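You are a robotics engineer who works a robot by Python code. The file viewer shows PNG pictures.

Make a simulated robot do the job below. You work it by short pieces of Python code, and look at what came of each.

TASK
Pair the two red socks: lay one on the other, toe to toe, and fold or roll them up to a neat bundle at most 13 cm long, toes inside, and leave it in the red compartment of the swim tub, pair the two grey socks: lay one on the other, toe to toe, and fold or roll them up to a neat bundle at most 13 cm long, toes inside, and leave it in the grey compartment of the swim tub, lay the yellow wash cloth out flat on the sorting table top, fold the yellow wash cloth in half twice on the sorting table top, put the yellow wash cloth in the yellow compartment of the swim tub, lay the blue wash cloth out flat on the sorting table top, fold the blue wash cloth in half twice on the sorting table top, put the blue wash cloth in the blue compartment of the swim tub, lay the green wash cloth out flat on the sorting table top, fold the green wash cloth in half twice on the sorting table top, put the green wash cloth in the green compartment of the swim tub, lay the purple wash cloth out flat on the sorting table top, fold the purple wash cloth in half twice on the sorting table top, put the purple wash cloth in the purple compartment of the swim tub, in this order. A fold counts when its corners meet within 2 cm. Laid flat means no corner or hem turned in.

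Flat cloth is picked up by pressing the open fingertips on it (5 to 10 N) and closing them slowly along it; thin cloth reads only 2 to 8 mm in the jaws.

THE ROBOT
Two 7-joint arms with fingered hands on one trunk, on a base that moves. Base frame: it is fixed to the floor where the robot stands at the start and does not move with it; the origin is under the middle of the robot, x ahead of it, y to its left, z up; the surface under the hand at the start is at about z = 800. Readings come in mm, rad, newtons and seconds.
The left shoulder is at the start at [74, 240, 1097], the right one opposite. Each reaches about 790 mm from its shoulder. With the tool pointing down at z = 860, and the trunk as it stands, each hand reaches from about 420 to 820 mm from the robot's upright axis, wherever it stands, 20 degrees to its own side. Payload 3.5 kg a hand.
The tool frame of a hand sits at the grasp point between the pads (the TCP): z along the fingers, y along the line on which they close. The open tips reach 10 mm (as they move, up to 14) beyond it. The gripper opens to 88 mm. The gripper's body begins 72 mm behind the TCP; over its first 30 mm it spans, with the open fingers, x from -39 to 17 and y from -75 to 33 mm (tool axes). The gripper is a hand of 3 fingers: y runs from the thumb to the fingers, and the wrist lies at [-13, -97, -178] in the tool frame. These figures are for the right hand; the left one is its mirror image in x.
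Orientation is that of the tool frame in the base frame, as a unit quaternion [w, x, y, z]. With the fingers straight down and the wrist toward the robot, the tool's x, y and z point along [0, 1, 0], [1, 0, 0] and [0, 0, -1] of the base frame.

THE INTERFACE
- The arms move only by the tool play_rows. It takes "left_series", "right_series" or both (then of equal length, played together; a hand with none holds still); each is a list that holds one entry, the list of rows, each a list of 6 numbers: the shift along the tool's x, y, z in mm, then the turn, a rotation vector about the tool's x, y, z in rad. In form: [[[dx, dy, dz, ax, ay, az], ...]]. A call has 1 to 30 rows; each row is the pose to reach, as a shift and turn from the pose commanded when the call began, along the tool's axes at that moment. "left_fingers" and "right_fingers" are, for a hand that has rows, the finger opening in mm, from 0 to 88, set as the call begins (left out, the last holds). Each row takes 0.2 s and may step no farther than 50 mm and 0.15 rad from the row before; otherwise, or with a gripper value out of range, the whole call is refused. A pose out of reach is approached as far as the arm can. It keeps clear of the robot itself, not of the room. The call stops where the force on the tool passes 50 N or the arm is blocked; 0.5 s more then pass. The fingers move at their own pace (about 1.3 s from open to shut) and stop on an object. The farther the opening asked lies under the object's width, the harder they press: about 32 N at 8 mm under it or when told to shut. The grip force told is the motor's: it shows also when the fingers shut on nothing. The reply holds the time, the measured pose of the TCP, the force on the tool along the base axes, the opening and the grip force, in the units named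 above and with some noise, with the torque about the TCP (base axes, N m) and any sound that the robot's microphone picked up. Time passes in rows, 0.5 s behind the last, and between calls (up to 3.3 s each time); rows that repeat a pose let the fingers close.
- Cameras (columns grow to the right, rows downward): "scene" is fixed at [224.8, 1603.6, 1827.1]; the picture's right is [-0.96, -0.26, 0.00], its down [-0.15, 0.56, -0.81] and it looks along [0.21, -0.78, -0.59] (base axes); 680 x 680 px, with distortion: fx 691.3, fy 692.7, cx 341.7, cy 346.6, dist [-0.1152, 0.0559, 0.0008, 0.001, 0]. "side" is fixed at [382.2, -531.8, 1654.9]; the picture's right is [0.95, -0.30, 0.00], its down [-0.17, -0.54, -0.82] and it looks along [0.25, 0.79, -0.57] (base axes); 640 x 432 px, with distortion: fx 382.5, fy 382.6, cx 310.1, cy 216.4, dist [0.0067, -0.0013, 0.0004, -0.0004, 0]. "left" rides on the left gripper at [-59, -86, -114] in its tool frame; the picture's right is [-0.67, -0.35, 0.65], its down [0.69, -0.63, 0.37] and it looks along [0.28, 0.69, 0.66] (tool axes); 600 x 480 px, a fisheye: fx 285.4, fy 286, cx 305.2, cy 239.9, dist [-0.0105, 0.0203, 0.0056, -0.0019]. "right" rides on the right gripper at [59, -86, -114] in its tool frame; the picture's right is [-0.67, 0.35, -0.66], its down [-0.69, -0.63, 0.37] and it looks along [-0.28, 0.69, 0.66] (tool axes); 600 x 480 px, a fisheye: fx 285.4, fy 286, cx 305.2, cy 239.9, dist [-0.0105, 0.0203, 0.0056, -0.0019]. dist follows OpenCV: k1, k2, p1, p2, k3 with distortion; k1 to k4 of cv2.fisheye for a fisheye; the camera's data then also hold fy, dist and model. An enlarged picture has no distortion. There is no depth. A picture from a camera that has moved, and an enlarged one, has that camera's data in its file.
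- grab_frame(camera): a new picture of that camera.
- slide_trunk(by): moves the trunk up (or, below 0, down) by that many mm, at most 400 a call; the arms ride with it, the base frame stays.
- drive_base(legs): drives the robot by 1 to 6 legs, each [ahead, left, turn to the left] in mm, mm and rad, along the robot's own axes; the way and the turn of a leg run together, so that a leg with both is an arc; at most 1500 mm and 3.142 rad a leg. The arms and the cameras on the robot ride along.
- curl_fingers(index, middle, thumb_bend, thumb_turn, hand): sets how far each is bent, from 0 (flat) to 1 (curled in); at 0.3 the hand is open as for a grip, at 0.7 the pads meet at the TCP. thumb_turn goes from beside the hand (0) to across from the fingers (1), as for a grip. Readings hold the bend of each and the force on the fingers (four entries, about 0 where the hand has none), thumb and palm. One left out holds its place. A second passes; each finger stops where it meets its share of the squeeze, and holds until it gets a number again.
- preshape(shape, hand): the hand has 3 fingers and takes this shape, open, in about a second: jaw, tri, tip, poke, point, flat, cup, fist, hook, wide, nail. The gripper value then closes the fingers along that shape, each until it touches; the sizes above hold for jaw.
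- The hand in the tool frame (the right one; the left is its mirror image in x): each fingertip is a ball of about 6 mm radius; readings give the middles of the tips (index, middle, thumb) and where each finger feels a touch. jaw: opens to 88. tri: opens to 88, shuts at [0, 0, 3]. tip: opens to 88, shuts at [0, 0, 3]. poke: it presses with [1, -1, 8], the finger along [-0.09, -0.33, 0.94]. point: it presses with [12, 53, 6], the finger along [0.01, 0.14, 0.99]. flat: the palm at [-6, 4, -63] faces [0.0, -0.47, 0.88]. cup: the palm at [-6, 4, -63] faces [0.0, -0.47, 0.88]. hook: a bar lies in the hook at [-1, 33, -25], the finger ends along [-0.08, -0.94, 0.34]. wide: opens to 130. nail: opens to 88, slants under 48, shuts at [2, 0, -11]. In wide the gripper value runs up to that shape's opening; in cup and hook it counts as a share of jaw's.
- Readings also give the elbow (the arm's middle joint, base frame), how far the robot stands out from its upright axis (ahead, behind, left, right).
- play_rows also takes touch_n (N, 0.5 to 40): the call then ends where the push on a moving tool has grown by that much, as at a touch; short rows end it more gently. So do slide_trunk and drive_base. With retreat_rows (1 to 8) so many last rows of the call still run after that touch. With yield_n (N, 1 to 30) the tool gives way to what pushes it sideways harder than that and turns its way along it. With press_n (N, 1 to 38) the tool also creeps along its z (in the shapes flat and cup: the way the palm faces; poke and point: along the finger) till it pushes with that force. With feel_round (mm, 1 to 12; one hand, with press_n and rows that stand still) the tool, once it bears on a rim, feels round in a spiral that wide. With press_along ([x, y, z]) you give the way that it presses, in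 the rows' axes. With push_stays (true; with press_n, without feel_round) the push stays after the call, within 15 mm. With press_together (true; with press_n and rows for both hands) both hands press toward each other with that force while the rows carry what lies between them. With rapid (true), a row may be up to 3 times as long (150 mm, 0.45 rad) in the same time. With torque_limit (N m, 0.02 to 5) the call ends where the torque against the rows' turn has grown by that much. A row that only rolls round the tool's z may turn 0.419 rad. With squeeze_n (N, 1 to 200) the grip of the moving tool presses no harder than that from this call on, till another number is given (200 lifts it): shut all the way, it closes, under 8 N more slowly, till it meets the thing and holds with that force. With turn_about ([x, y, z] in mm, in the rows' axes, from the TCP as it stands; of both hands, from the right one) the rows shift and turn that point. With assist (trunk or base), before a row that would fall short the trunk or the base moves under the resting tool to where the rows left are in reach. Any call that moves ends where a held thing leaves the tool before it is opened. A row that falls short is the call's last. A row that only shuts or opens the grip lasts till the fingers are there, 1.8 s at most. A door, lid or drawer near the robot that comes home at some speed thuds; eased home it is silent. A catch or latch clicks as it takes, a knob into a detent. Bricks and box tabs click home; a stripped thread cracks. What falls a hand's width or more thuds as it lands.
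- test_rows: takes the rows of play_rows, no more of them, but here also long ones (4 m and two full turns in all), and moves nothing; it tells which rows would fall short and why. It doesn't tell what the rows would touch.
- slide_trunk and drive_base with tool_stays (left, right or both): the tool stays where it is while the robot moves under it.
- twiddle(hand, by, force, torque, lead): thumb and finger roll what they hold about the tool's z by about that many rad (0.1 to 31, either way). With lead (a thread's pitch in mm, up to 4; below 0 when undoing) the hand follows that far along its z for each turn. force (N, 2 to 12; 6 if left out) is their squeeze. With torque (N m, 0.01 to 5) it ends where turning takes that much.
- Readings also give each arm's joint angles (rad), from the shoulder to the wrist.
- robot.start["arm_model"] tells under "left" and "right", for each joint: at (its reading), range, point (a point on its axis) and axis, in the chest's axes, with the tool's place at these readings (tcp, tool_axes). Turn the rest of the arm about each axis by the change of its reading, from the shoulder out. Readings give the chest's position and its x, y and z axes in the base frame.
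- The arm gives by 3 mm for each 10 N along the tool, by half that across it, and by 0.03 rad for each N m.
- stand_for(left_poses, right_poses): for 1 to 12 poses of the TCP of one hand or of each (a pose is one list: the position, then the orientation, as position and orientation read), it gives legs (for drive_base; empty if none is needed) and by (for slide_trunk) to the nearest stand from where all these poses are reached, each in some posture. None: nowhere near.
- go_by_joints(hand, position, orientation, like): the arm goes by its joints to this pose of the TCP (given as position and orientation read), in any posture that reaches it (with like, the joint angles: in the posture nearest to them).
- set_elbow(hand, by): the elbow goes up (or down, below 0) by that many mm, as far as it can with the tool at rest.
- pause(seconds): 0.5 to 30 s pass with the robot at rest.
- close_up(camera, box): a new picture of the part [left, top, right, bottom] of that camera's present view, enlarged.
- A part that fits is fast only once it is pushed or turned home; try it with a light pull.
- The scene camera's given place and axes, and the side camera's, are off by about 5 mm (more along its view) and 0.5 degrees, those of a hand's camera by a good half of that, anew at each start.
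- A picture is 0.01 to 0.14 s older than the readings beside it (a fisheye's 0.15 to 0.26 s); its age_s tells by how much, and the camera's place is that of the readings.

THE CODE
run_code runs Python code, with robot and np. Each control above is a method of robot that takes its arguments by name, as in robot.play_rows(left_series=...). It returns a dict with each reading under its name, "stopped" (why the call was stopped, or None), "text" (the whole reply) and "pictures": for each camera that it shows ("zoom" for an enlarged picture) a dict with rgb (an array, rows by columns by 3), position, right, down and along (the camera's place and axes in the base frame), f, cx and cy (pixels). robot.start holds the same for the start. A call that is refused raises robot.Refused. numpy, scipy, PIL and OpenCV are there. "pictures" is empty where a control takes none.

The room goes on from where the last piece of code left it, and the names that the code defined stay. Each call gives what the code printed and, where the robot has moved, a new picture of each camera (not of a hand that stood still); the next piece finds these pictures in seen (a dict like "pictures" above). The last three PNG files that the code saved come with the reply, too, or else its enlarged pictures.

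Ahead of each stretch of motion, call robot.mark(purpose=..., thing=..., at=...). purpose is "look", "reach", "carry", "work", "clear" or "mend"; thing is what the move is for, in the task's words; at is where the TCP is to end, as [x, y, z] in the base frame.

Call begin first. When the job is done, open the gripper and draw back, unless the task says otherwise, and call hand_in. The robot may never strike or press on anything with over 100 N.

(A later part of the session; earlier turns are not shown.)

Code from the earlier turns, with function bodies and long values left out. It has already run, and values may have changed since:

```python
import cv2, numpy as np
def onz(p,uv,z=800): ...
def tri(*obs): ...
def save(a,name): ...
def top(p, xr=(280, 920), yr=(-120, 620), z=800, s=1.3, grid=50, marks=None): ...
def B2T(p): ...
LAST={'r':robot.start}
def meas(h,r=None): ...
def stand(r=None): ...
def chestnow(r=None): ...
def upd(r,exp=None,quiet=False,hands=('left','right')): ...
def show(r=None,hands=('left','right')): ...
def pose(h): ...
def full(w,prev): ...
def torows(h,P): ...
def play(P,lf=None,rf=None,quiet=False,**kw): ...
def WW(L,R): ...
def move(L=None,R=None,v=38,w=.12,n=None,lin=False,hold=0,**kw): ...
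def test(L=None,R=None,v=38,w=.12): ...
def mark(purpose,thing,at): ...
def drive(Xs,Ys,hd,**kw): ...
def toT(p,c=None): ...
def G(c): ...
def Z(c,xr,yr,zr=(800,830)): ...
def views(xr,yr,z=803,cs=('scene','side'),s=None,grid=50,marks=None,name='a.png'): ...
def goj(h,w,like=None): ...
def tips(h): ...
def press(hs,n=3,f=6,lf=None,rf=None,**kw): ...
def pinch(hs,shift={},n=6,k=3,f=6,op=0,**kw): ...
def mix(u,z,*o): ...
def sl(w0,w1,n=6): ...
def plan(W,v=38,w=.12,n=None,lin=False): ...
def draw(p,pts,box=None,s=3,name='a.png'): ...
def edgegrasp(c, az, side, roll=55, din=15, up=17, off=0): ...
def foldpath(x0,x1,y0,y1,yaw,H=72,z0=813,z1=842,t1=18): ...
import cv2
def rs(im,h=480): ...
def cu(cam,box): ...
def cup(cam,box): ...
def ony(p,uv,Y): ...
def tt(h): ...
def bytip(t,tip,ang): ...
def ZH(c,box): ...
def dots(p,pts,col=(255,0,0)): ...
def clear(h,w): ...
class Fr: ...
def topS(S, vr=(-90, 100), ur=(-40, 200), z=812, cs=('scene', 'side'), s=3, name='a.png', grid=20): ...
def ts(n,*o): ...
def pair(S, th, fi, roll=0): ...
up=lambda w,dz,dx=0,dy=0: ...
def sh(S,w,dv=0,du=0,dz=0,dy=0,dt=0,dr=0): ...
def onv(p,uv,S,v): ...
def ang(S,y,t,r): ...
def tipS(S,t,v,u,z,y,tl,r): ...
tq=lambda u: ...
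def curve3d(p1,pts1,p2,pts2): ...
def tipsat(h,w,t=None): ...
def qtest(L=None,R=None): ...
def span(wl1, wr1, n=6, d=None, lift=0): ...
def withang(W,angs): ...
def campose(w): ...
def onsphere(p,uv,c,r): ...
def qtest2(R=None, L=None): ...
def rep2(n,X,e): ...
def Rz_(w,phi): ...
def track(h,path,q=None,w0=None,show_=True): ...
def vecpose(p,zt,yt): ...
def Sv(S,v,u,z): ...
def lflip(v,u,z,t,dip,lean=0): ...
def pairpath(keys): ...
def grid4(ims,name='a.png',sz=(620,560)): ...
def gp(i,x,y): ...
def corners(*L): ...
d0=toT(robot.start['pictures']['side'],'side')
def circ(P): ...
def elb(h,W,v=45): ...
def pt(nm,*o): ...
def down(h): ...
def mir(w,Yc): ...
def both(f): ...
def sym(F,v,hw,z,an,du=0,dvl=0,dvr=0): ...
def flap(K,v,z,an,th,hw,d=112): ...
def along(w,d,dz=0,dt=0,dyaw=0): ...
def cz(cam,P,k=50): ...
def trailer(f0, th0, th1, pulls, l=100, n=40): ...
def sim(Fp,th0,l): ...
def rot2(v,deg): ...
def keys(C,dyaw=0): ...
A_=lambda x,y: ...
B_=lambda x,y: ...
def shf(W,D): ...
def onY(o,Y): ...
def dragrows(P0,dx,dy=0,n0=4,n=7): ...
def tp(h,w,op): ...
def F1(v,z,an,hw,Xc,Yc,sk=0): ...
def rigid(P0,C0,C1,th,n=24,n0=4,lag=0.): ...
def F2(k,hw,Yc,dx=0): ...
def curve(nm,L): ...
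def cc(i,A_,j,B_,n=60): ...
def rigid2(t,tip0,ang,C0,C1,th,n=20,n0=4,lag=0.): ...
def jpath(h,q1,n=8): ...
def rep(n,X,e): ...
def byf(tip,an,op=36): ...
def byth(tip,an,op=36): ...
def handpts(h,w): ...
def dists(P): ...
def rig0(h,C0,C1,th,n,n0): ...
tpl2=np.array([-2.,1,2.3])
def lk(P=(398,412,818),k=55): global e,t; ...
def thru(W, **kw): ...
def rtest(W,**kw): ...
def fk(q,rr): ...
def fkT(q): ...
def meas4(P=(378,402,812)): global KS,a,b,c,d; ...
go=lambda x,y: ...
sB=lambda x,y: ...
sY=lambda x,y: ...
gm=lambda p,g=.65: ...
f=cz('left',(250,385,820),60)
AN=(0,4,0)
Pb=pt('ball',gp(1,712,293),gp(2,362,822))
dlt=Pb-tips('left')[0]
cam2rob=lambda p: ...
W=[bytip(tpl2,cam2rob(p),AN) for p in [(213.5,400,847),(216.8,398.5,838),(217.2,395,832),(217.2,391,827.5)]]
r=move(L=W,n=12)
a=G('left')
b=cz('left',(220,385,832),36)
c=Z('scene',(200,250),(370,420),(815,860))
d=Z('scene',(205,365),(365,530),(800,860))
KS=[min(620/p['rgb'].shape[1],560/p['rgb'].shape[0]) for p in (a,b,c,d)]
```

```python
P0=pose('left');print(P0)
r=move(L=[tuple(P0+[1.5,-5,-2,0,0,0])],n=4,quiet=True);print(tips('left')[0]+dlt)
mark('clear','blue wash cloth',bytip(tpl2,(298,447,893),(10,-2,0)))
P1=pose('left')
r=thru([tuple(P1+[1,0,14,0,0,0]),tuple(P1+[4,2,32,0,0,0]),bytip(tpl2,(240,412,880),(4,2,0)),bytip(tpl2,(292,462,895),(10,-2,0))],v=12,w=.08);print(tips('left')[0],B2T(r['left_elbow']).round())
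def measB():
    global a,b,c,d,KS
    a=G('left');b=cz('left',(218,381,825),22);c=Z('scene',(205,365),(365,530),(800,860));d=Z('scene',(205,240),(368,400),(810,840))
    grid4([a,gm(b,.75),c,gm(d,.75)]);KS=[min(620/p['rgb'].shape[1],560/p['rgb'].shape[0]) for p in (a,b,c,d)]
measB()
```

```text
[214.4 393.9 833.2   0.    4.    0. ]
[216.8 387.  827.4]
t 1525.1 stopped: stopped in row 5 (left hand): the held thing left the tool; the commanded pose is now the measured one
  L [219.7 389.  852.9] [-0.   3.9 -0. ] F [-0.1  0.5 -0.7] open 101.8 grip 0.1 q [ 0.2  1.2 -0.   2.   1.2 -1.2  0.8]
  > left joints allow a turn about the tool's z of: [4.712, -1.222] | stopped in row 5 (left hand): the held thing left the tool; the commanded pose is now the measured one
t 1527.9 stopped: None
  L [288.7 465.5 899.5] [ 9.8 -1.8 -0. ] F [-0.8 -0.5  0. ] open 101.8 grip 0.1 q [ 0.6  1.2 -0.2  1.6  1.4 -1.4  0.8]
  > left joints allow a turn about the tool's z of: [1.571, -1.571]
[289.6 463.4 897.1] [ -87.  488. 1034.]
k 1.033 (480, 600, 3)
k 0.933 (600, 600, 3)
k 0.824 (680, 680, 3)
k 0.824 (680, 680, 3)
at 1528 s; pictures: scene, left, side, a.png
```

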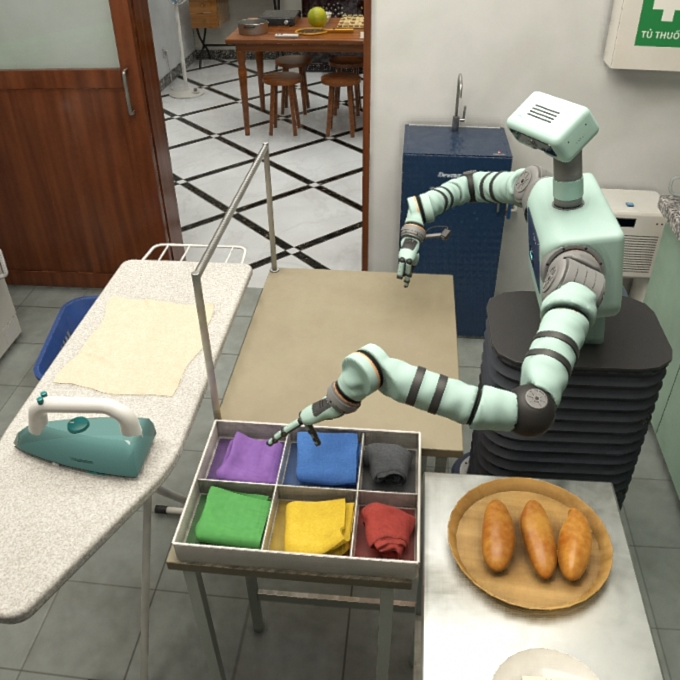

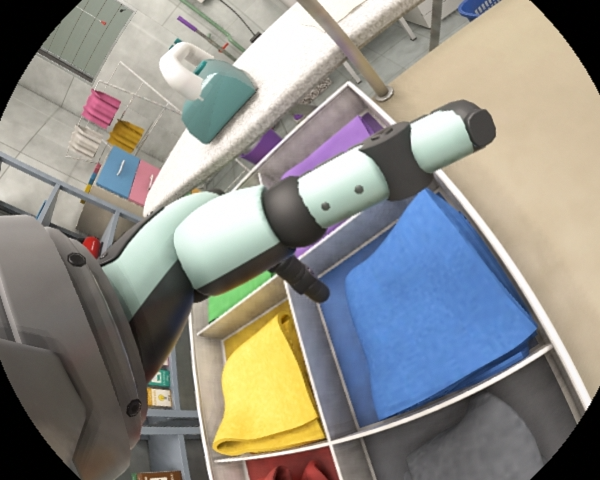

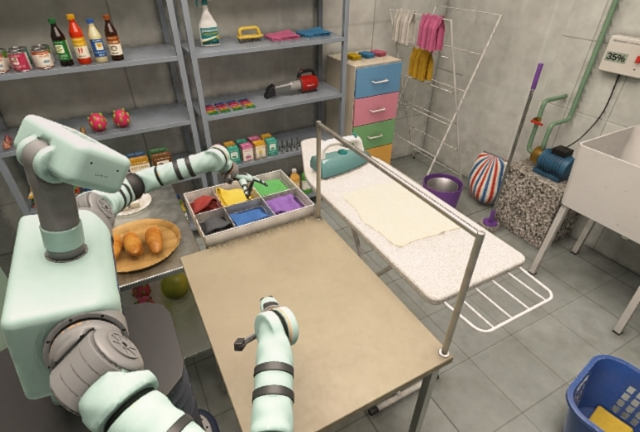

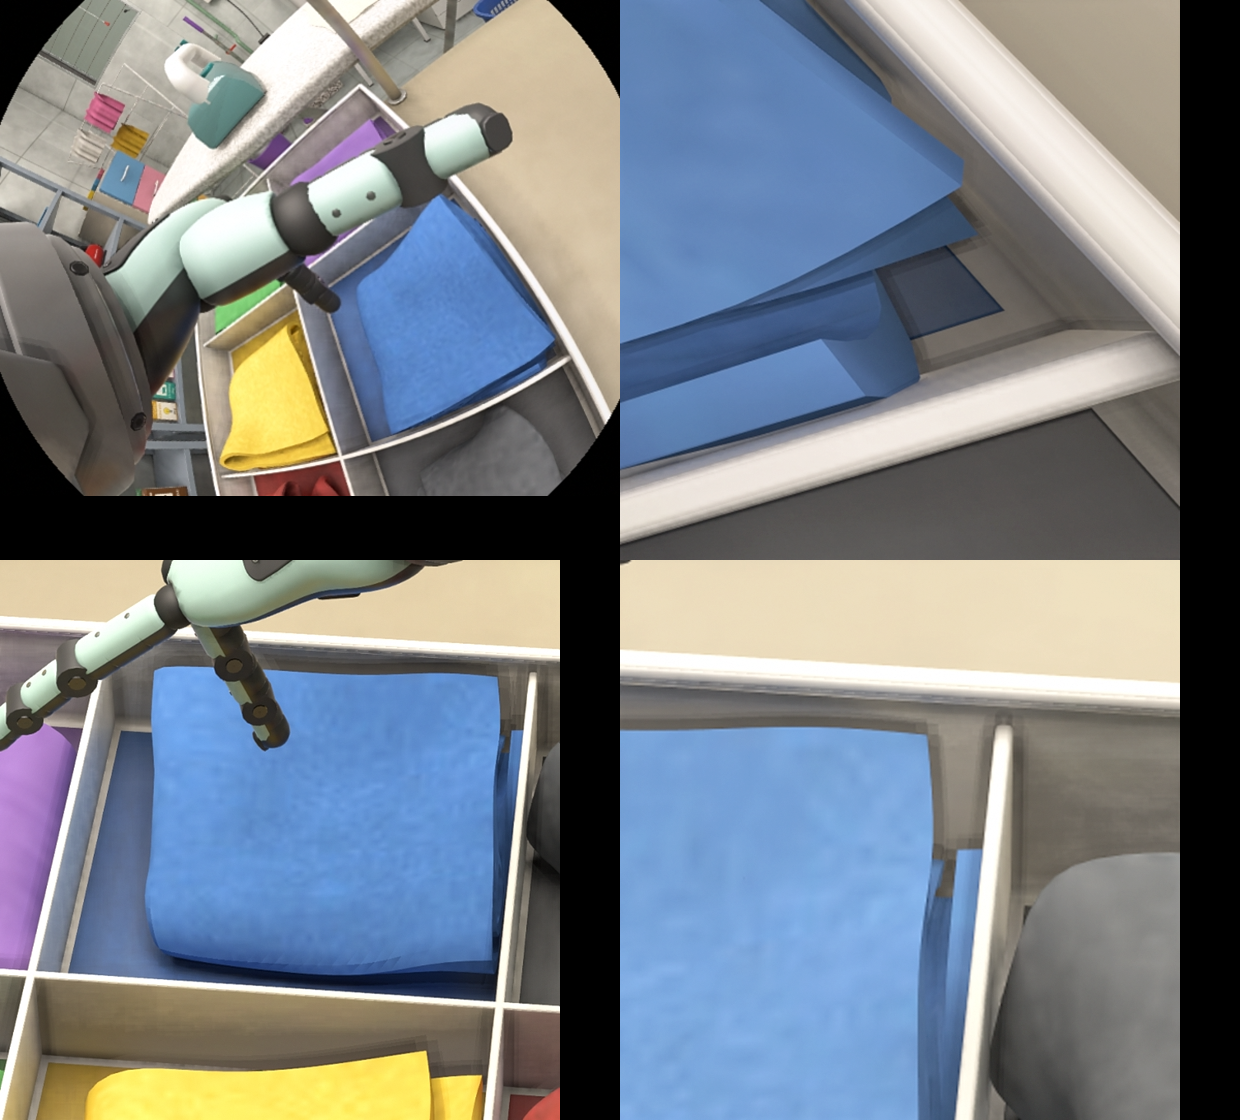

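```python
B1=pt('B1',gp(1,962,186),gp(3,928,735));B3=pt('B3',gp(1,976,232),gp(3,945,860));B4i=pt('B4 inner',gp(1,821,339),gp(3,958,850));B4o=onz(*gp(1,865,396),B4i[2]);print(B4o.round(1),b['position'])
for z in (810,815,820,825): print('B2',onz(*gp(1,893,101),z).round(1))
f=cz('left',(240,378,820),30);save(cv2.resize(gm(f,.6),None,fx=1.5,fy=1.5,interpolation=cv2.INTER_CUBIC),'b.png');print(B1,B3,B4i)
```

```text
B1 [221. 374. 841.] [0.1, 0.1]
B3 [218. 372. 810.] [0.2, 0.2]
B4 inner [214. 388. 828.] [0.1, 0.1]
[210.  387.9 828. ] [ 217.5  393.  1016.1]
B2 [228.8 370.1 810. ]
B2 [228.5 370.6 815. ]
B2 [228.2 371.2 820. ]
B2 [228.  371.8 825. ]
[220.5 373.9 840.6] [217.6 372.2 810.1] [214.2 387.8 828. ]
at 1528 s; pictures: b.png
```

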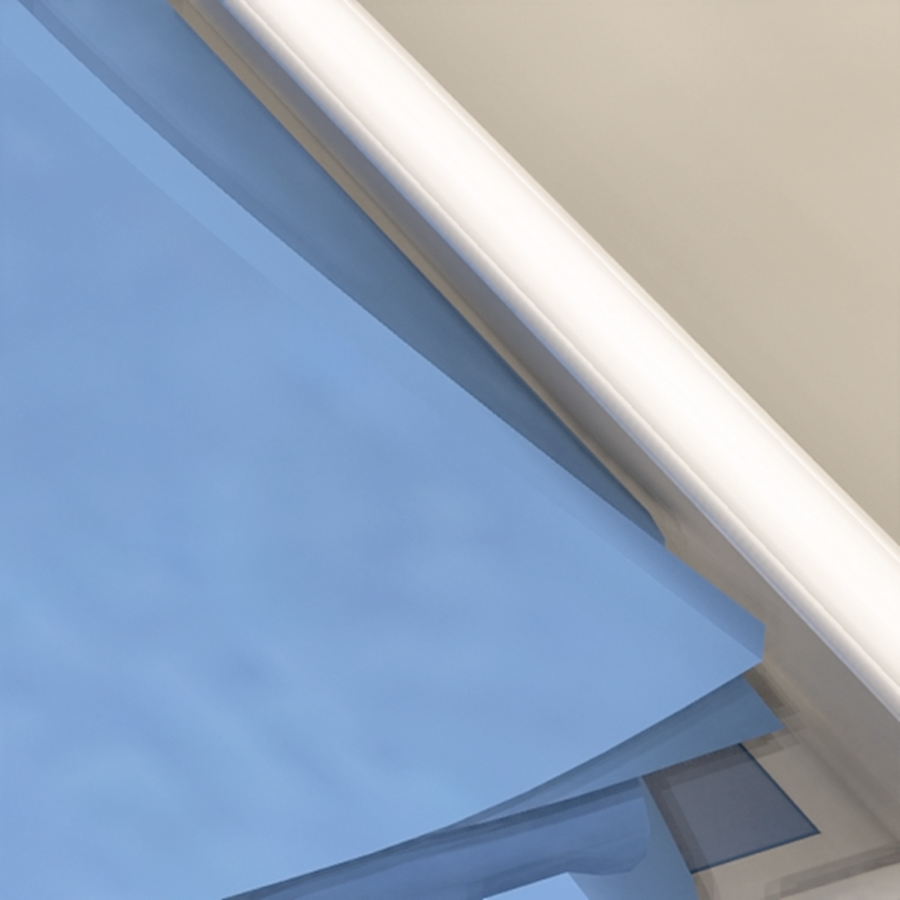

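```python
f1=cz('left',(285,380,825),60);save(top(f1,(210,365),(365,410),830,7,10),'c.png');save(cv2.resize(gm(f1,.6),None,fx=1.5,fy=1.5,interpolation=cv2.INTER_CUBIC),'b.png')
s=Z('side',(215,360),(372,400),(830,850));save(gm(s,.7),'d.png')
```

```text
at 1528 s; pictures: c.png, b.png, d.png
```

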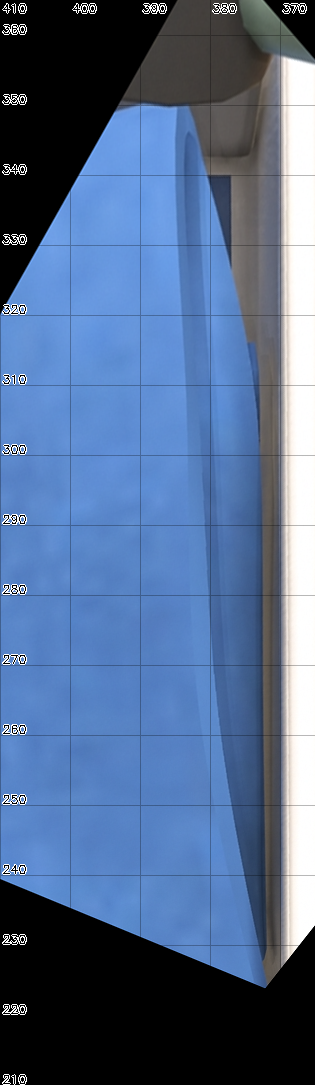

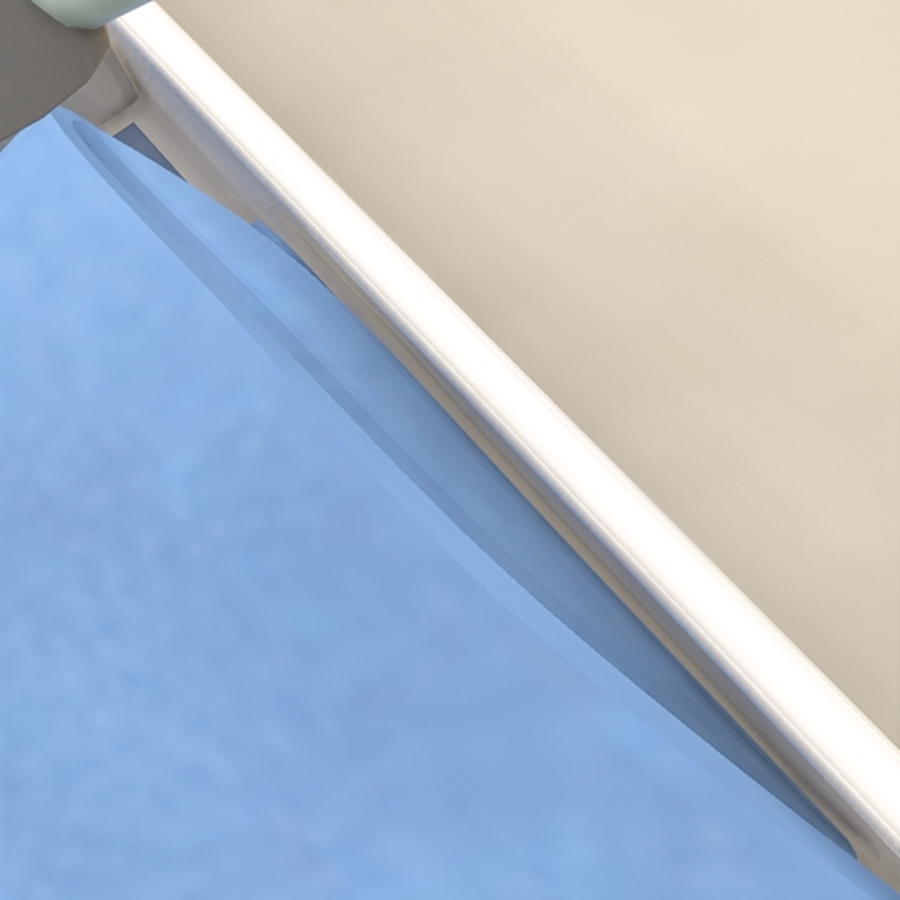

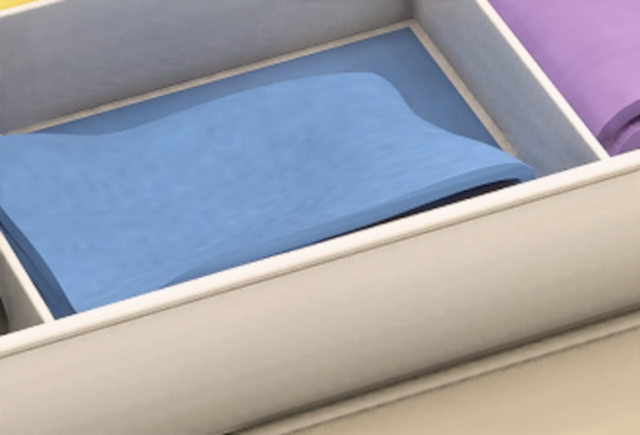

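```python
t=Z('scene',(320,365),(372,430),(815,845));s2=Z('side',(320,365),(375,430),(820,845));f2=cz('left',(342,400,832),30)
a,b,c,d=t,s2,f2,f2;grid4([gm(t,.7),gm(s2,.7),gm(f2,.7)]);KS=[min(620/p['rgb'].shape[1],560/p['rgb'].shape[0]) for p in (a,b,c,d)]
```

```text
k 0.824 (680, 680, 3)
k 0.969 (435, 640, 3)
k 0.933 (600, 600, 3)
at 1528 s; pictures: a.png
```

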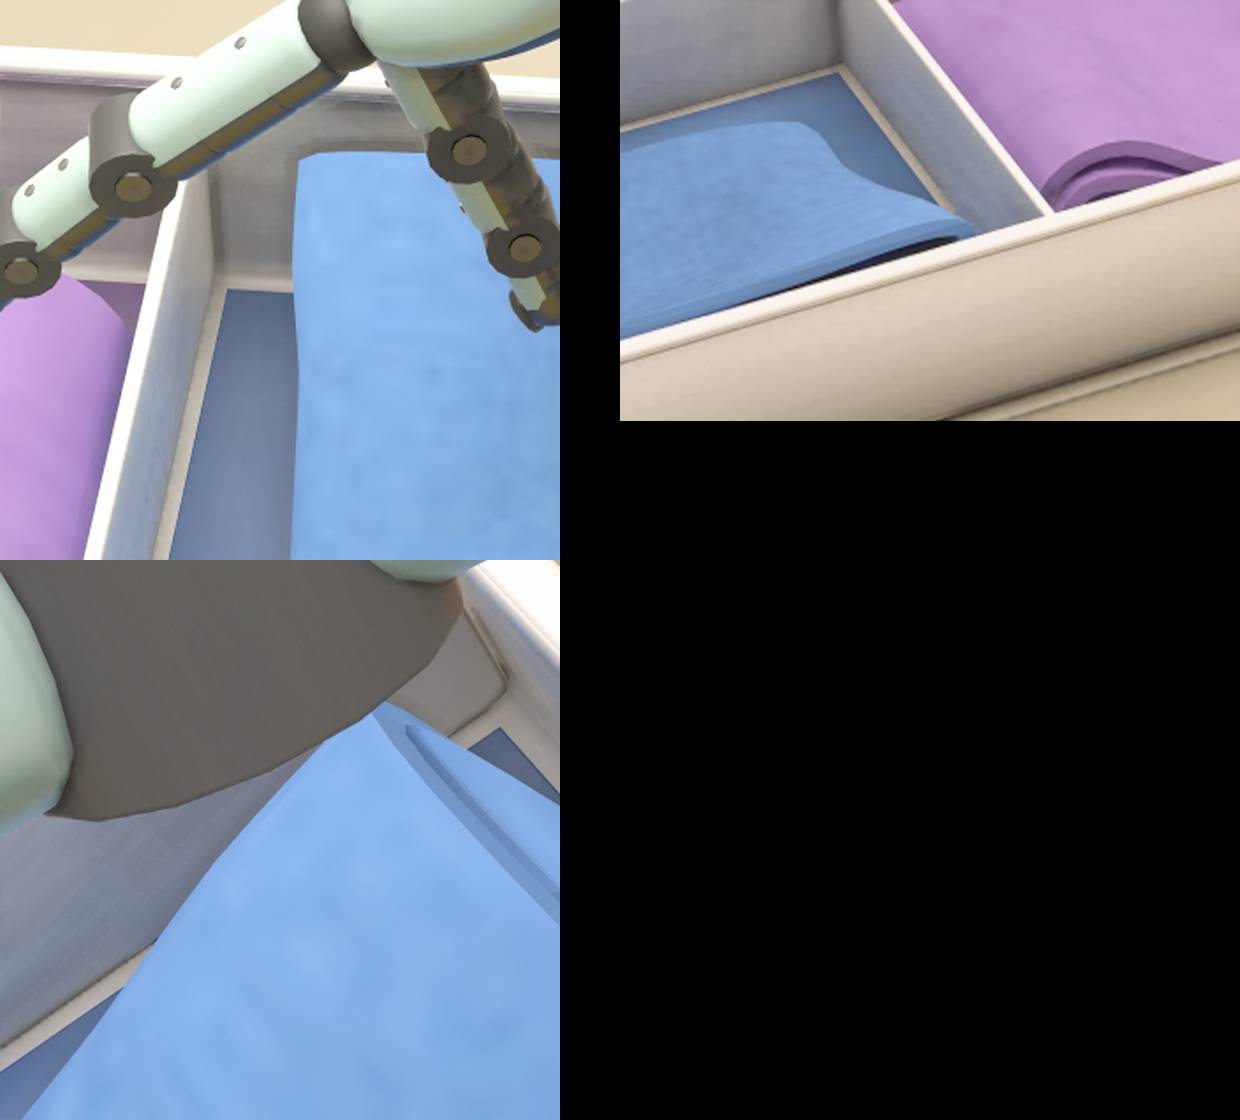

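```python
Cc=pt('crease',gp(0,300,160),gp(1,975,230),gp(2,378,703));pt('crease2',gp(0,293,250),gp(1,925,200));print(onz(*gp(0,165,240),839).round(1),onz(*gp(0,186,240),839).round(1))
AN=(6,14,0)
P_=[(340,410,868),(355,392,858),(354.5,392,841)];Q_=[(348,391.5,837.5),(337,391,831)]
print(rtest([bytip(tpl2,cam2rob(p),AN) for p in P_+Q_]))
```

```text
crease [343. 383. 840.] [0.8, 0.5, 1.0]
crease2 [340. 403. 839.] [1.7, 1.7]
[363.3 402.  839. ] [359.8 401.6 839. ]
every row is in reach
at 1528 s; pictures: scene, side
```

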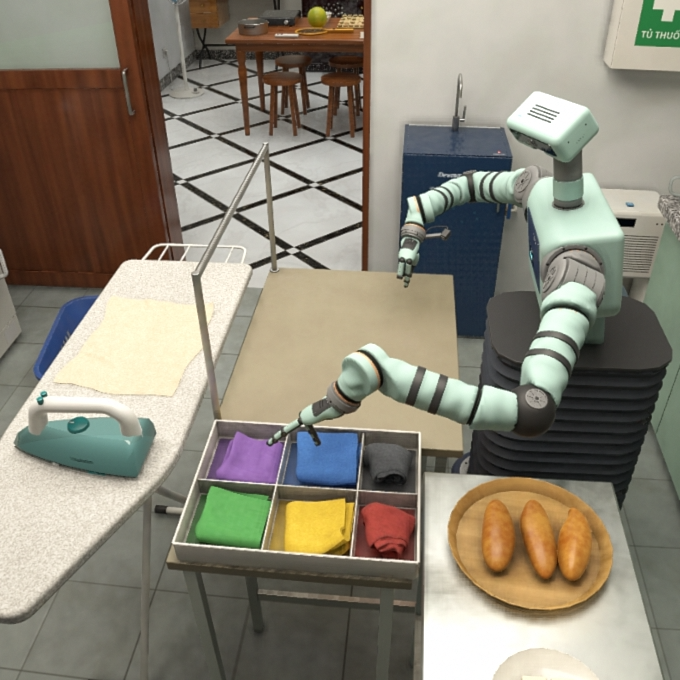

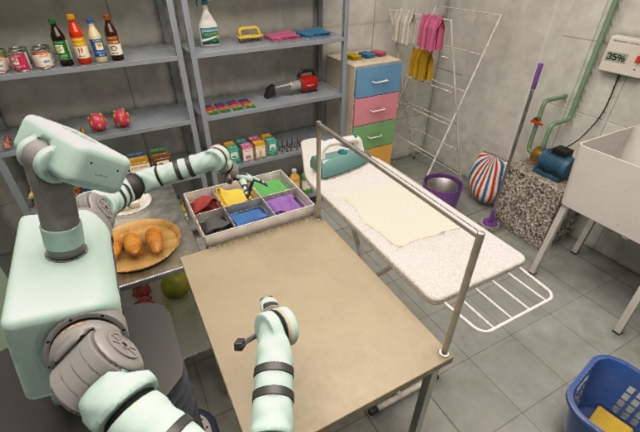

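```python
import inspect
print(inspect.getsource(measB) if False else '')
print(pose('left'), tips('left'))
measB()
```

```text

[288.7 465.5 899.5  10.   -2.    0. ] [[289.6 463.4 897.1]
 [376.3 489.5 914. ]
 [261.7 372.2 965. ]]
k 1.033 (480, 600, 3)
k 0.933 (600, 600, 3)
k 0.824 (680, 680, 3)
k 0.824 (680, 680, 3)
at 1528 s; pictures: a.png
```

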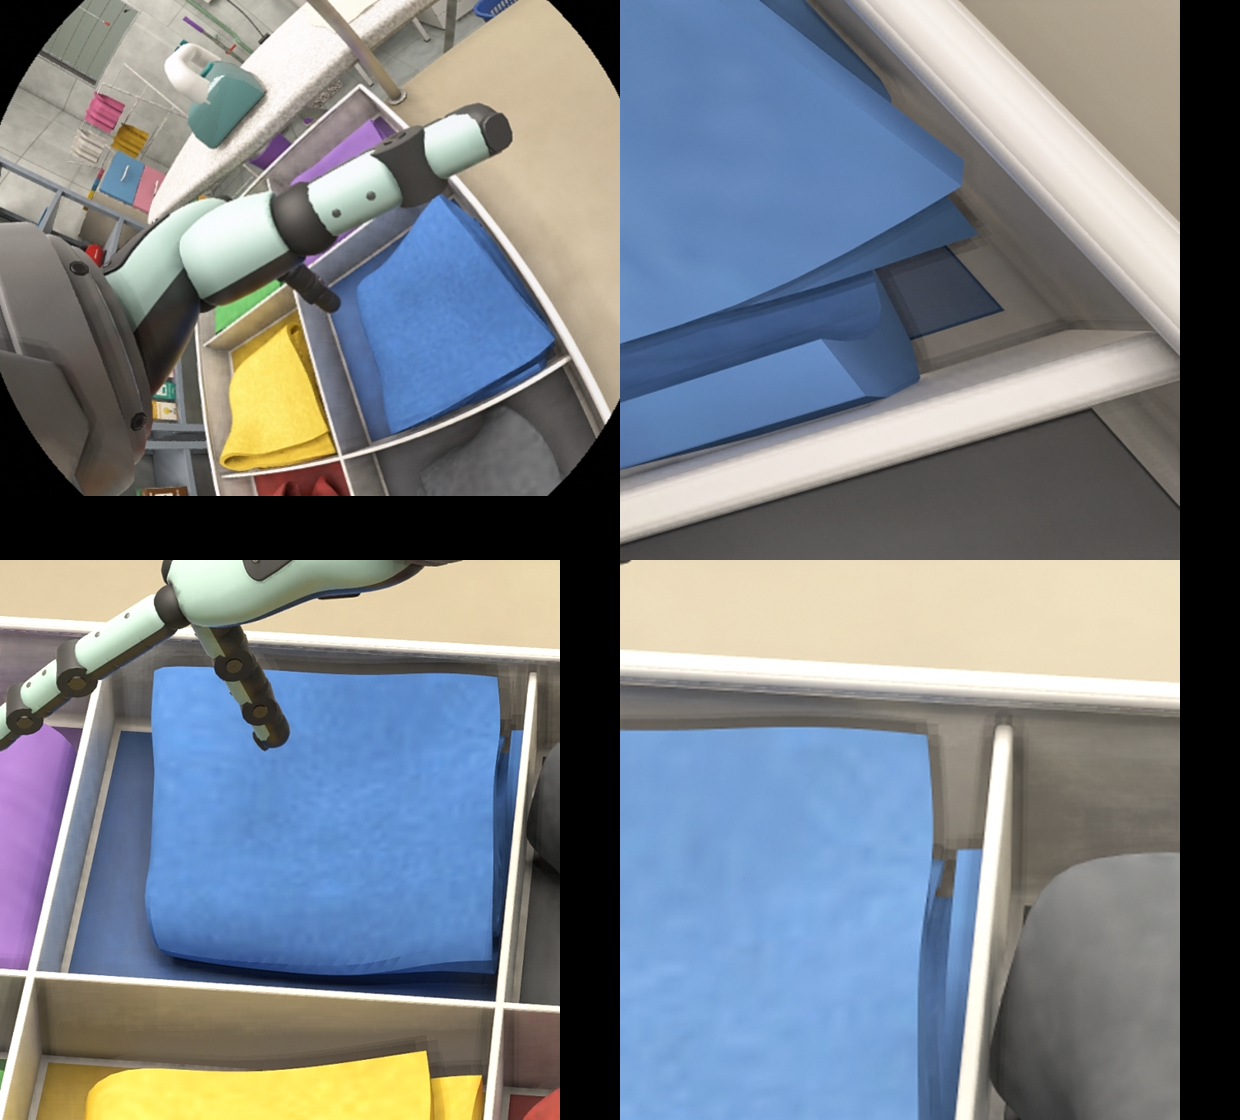

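```python
a=G('side'); 
b=Z('side',(195,375),(355,540),(800,850))
c=Z('scene',(195,375),(355,540),(800,850))
d=cz('left',(285,420,825),2.2)
grid4([a,gm(b,0.8),gm(c,0.8),gm(d,0.8)])
```

```text
k 0.969 (432, 640, 3)
k 0.969 (435, 640, 3)
k 0.824 (680, 680, 3)
k 0.933 (600, 600, 3)
at 1528 s; pictures: a.png
```

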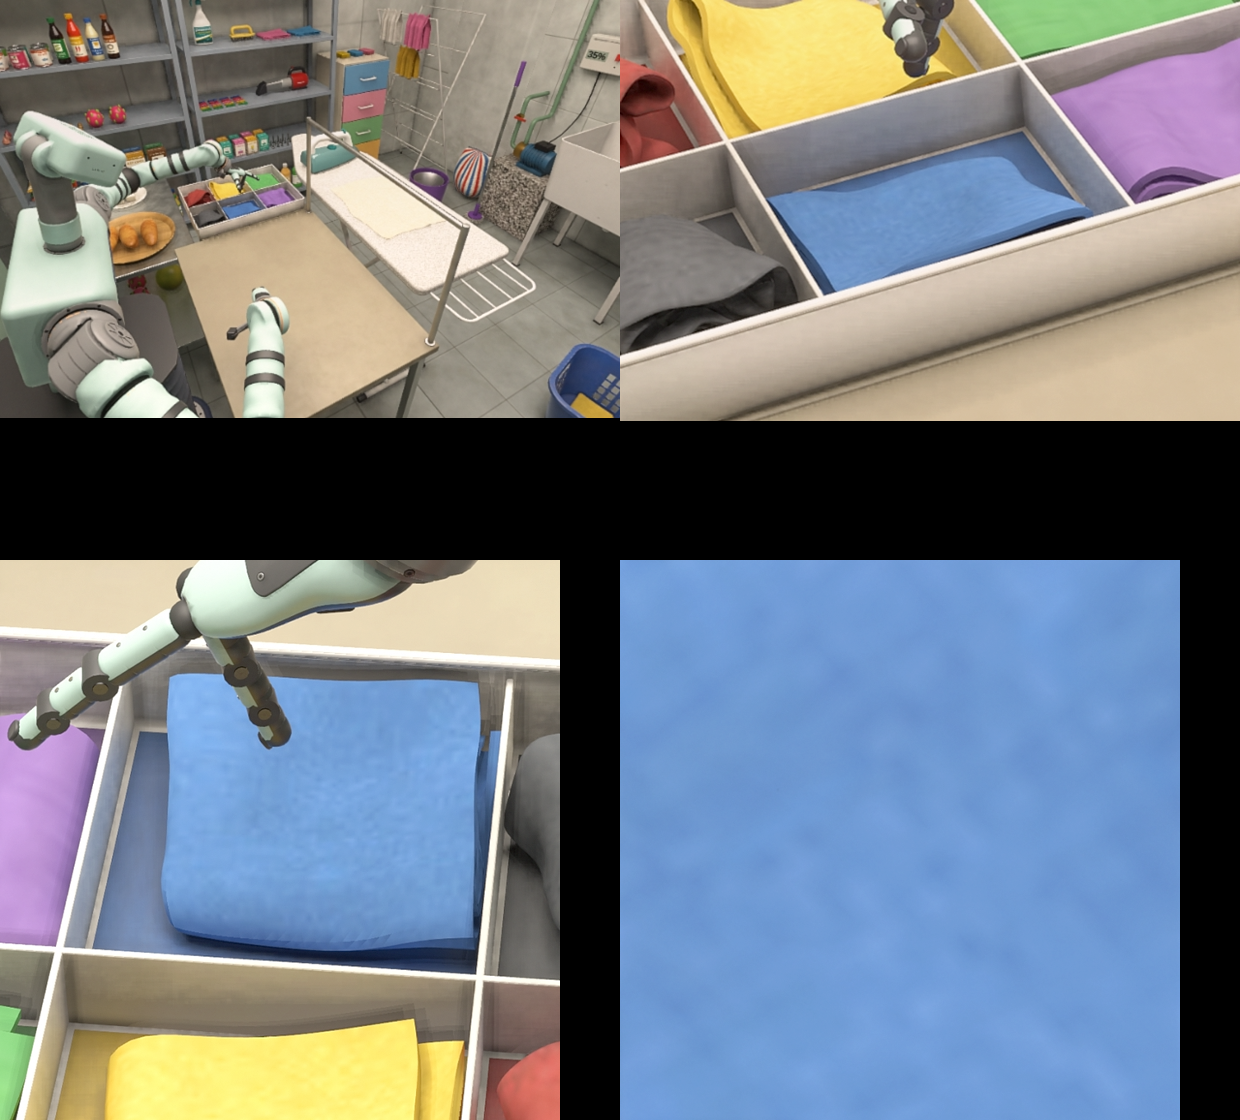

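```python
p=G('left')
a=robot.close_up(camera='left',box=[380,150,590,360])['pictures']['zoom']
b=robot.close_up(camera='left',box=[410,175,500,265])['pictures']['zoom']
c=robot.close_up(camera='left',box=[480,270,570,360])['pictures']['zoom']
d=robot.close_up(camera='left',box=[200,300,360,460])['pictures']['zoom']
grid4([gm(a,0.75),gm(b,0.7),gm(c,0.7),gm(d,0.8)])
```

```text
k 0.933 (600, 600, 3)
k 0.933 (600, 600, 3)
k 0.933 (600, 600, 3)
k 0.933 (600, 600, 3)
at 1528 s; pictures: a.png
```

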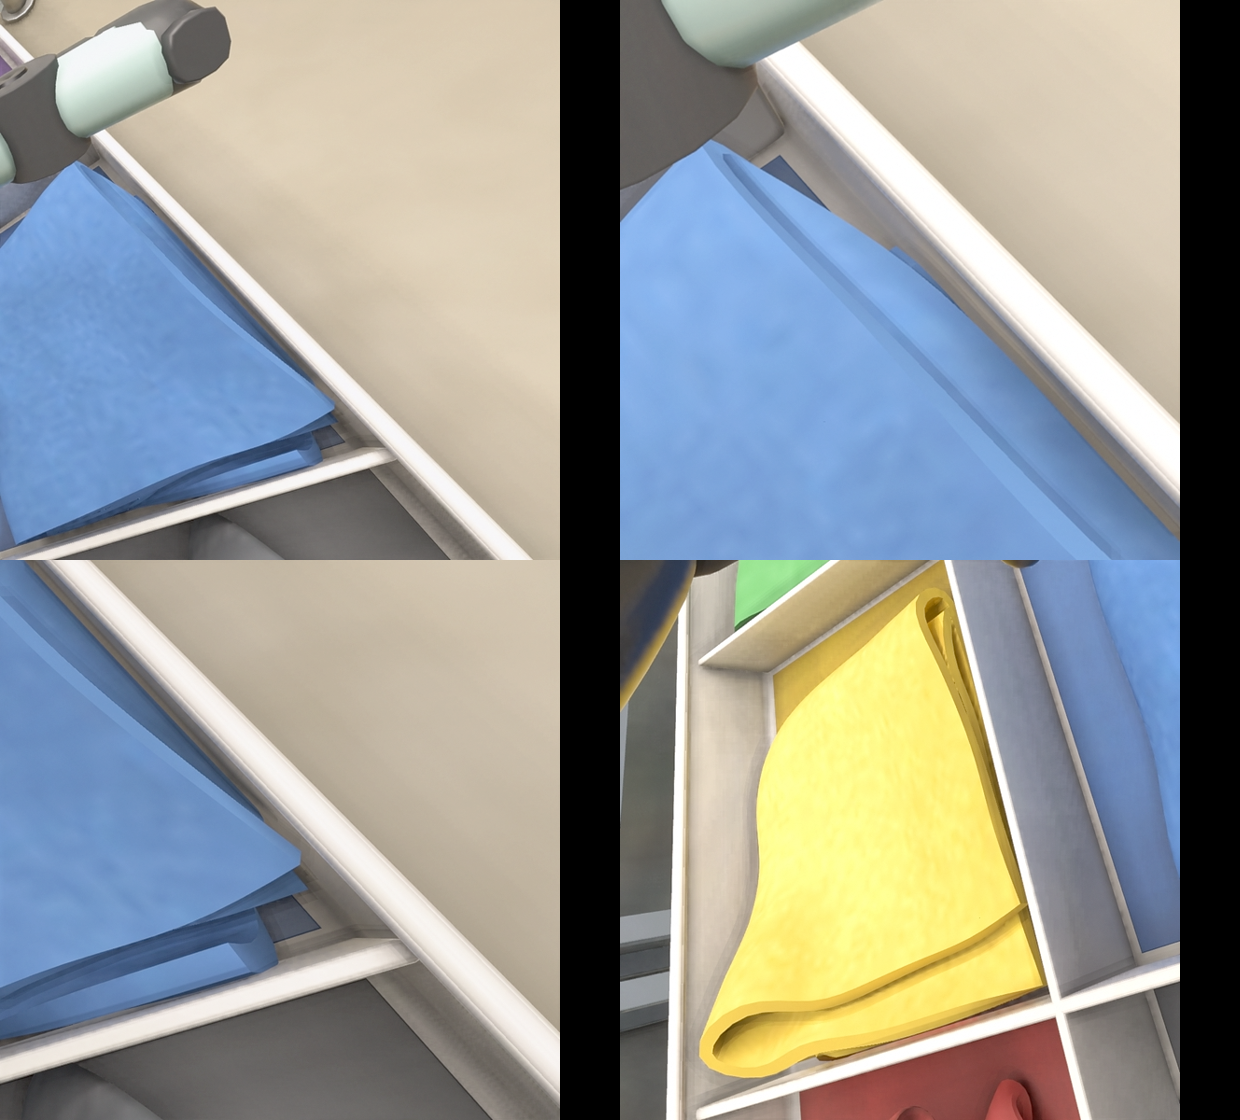

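```python
AN=(6,14,0)
P_=[(340,410,868),(355,392,858),(354.5,392,841)]
Q_=[(348,391.5,837.5),(337,391,831)]
W1=[bytip(tpl2,cam2rob(p),AN) for p in P_]
W2=[bytip(tpl2,cam2rob(p),AN) for p in Q_]
mark('mend','blue wash cloth',W2[-1][:3])
r=move(L=W1,v=60,w=0.5)
print(tips('left')[0], B2T(r['left_elbow']))
a=G('left'); b=Z('side',(300,380),(360,430),(810,860)); c=Z('scene',(195,375),(355,540),(800,850)); d=Z('scene',(320,375),(365,420),(815,855))
grid4([a,gm(b,0.8),gm(c,0.8),gm(d,0.8)])
```

```text
t 1529.4 stopped: None
  L [351.1 389.  843. ] [ 6.2 14.  -0.1] F [-0.2  0.6 -0.2] open 101.8 grip 0.1 q [ 0.6  0.9 -0.2  1.6  0.9 -1.1  0.8]
  > left joints allow a turn about the tool's z of: [1.745, -2.269]
[352.5 386.9 840.8] [-67.  449.1 961.7]
k 1.033 (480, 600, 3)
k 0.969 (435, 640, 3)
k 0.824 (680, 680, 3)
k 0.824 (680, 680, 3)
at 1529 s; pictures: scene, left, side, a.png
```

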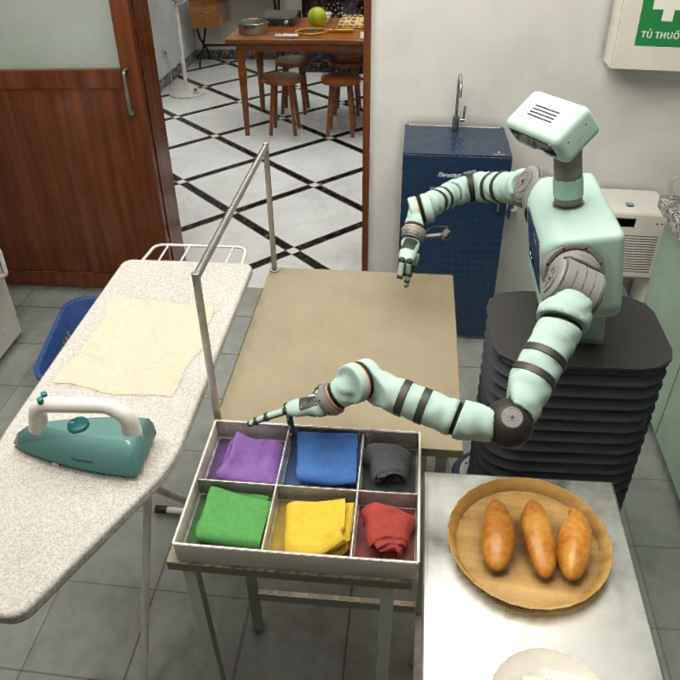

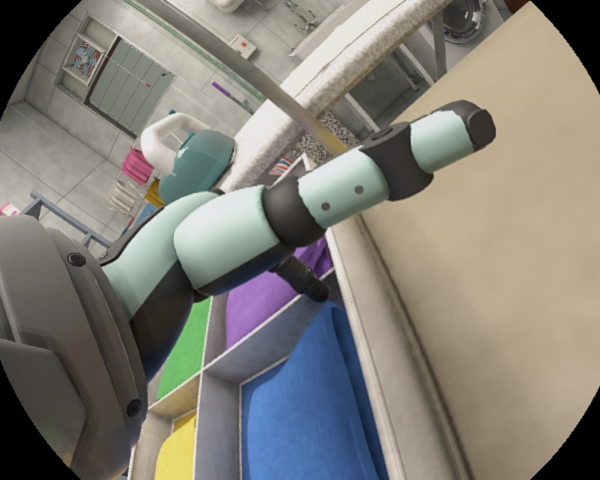

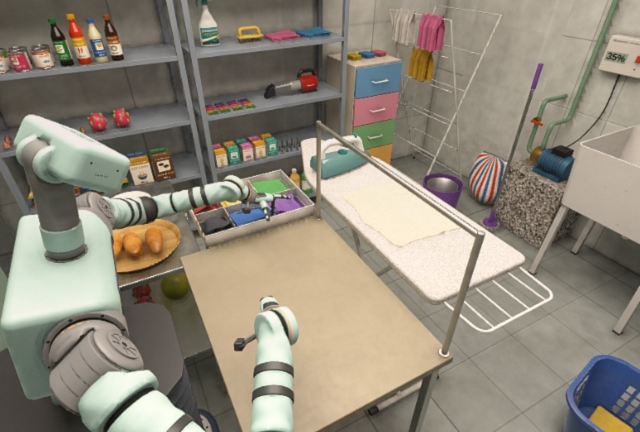

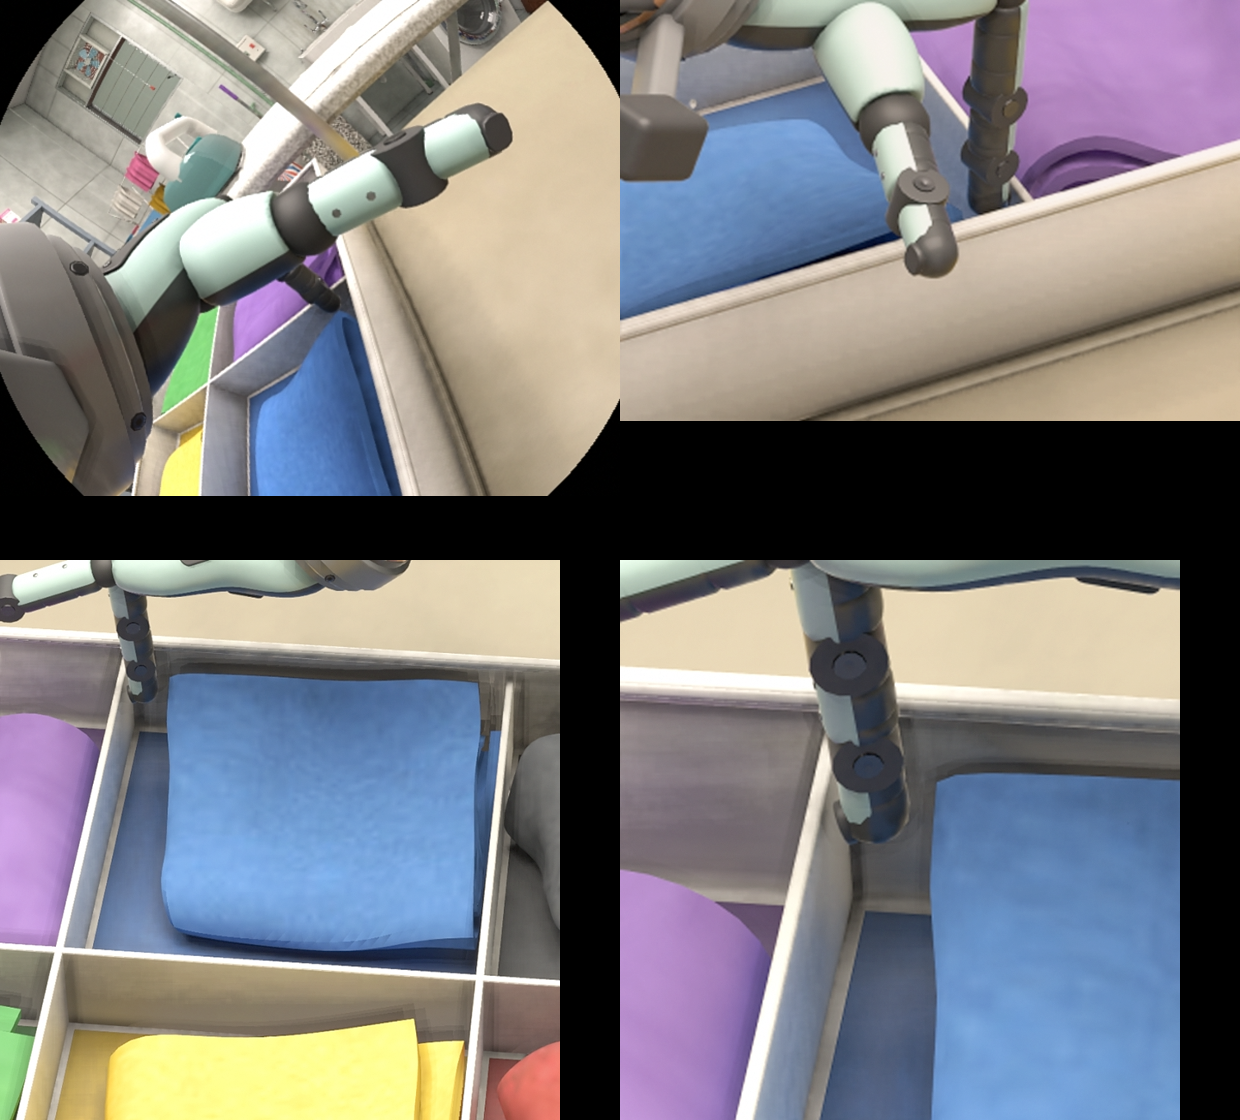

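```python
Q_=[(350,396,837),(337,394,831)]
W2=[bytip(tpl2,cam2rob(p),AN) for p in Q_]
r=move(L=W2,v=15,w=0.3)
print(tips('left')[0], B2T(r['left_elbow']))
a=G('left'); b=Z('side',(300,380),(360,430),(810,860)); c=Z('scene',(195,375),(355,540),(800,850)); d=cz('left',(222,380,825),5)
grid4([a,gm(b,0.8),gm(c,0.8),gm(d,0.8)])
```

```text
t 1530.4 stopped: None
  L [338.6 398.1 835.4] [ 6.2 14.  -0.1] F [ 0.1 -0.8 -0.9] open 101.8 grip 0.1 q [ 0.5  1.  -0.2  1.6  0.9 -1.1  0.8]
  > left joints allow a turn about the tool's z of: [1.92, -2.443]
[340.  396.  833.2] [-78.4 455.3 960.6]
Traceback (most recent call last):
  File "code717", line 5, in <module>
    a=G('left'); b=Z('side',(300,380),(360,430),(810,860)); c=Z('scene',(195,375),(355,540),(800,850)); d=cz('left',(222,380,825),5)
                                                                                                          ~~^^^^^^^^^^^^^^^^^^^^^^^^
  File "code386", line 7, in cz
    p=G(cam);u=proj(p,P);return ZH(cam,[int(max(0,u[0]-k)),int(max(0,u[1]-k)),int(min(600,u[0]+k)),int(min(480,u[1]+k))])
                                ~~^^^^^^^^^^^^^^^^^^^^^^^^^^^^^^^^^^^^^^^^^^^^^^^^^^^^^^^^^^^^^^^^^^^^^^^^^^^^^^^^^^^^^^^
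  File "code99", line 1, in ZH
    def ZH(c,box): return toT(robot.close_up(camera=c,box=box)['pictures']['zoom'],c)
                              ~~~~~~~~~~~~~~^^^^^^^^^^^^^^^^^^
Refused: 510 is not a number from 0 to 480
at 1530 s; pictures: scene, left, side, 3498_zoom.png, 3499_zoom.png
```

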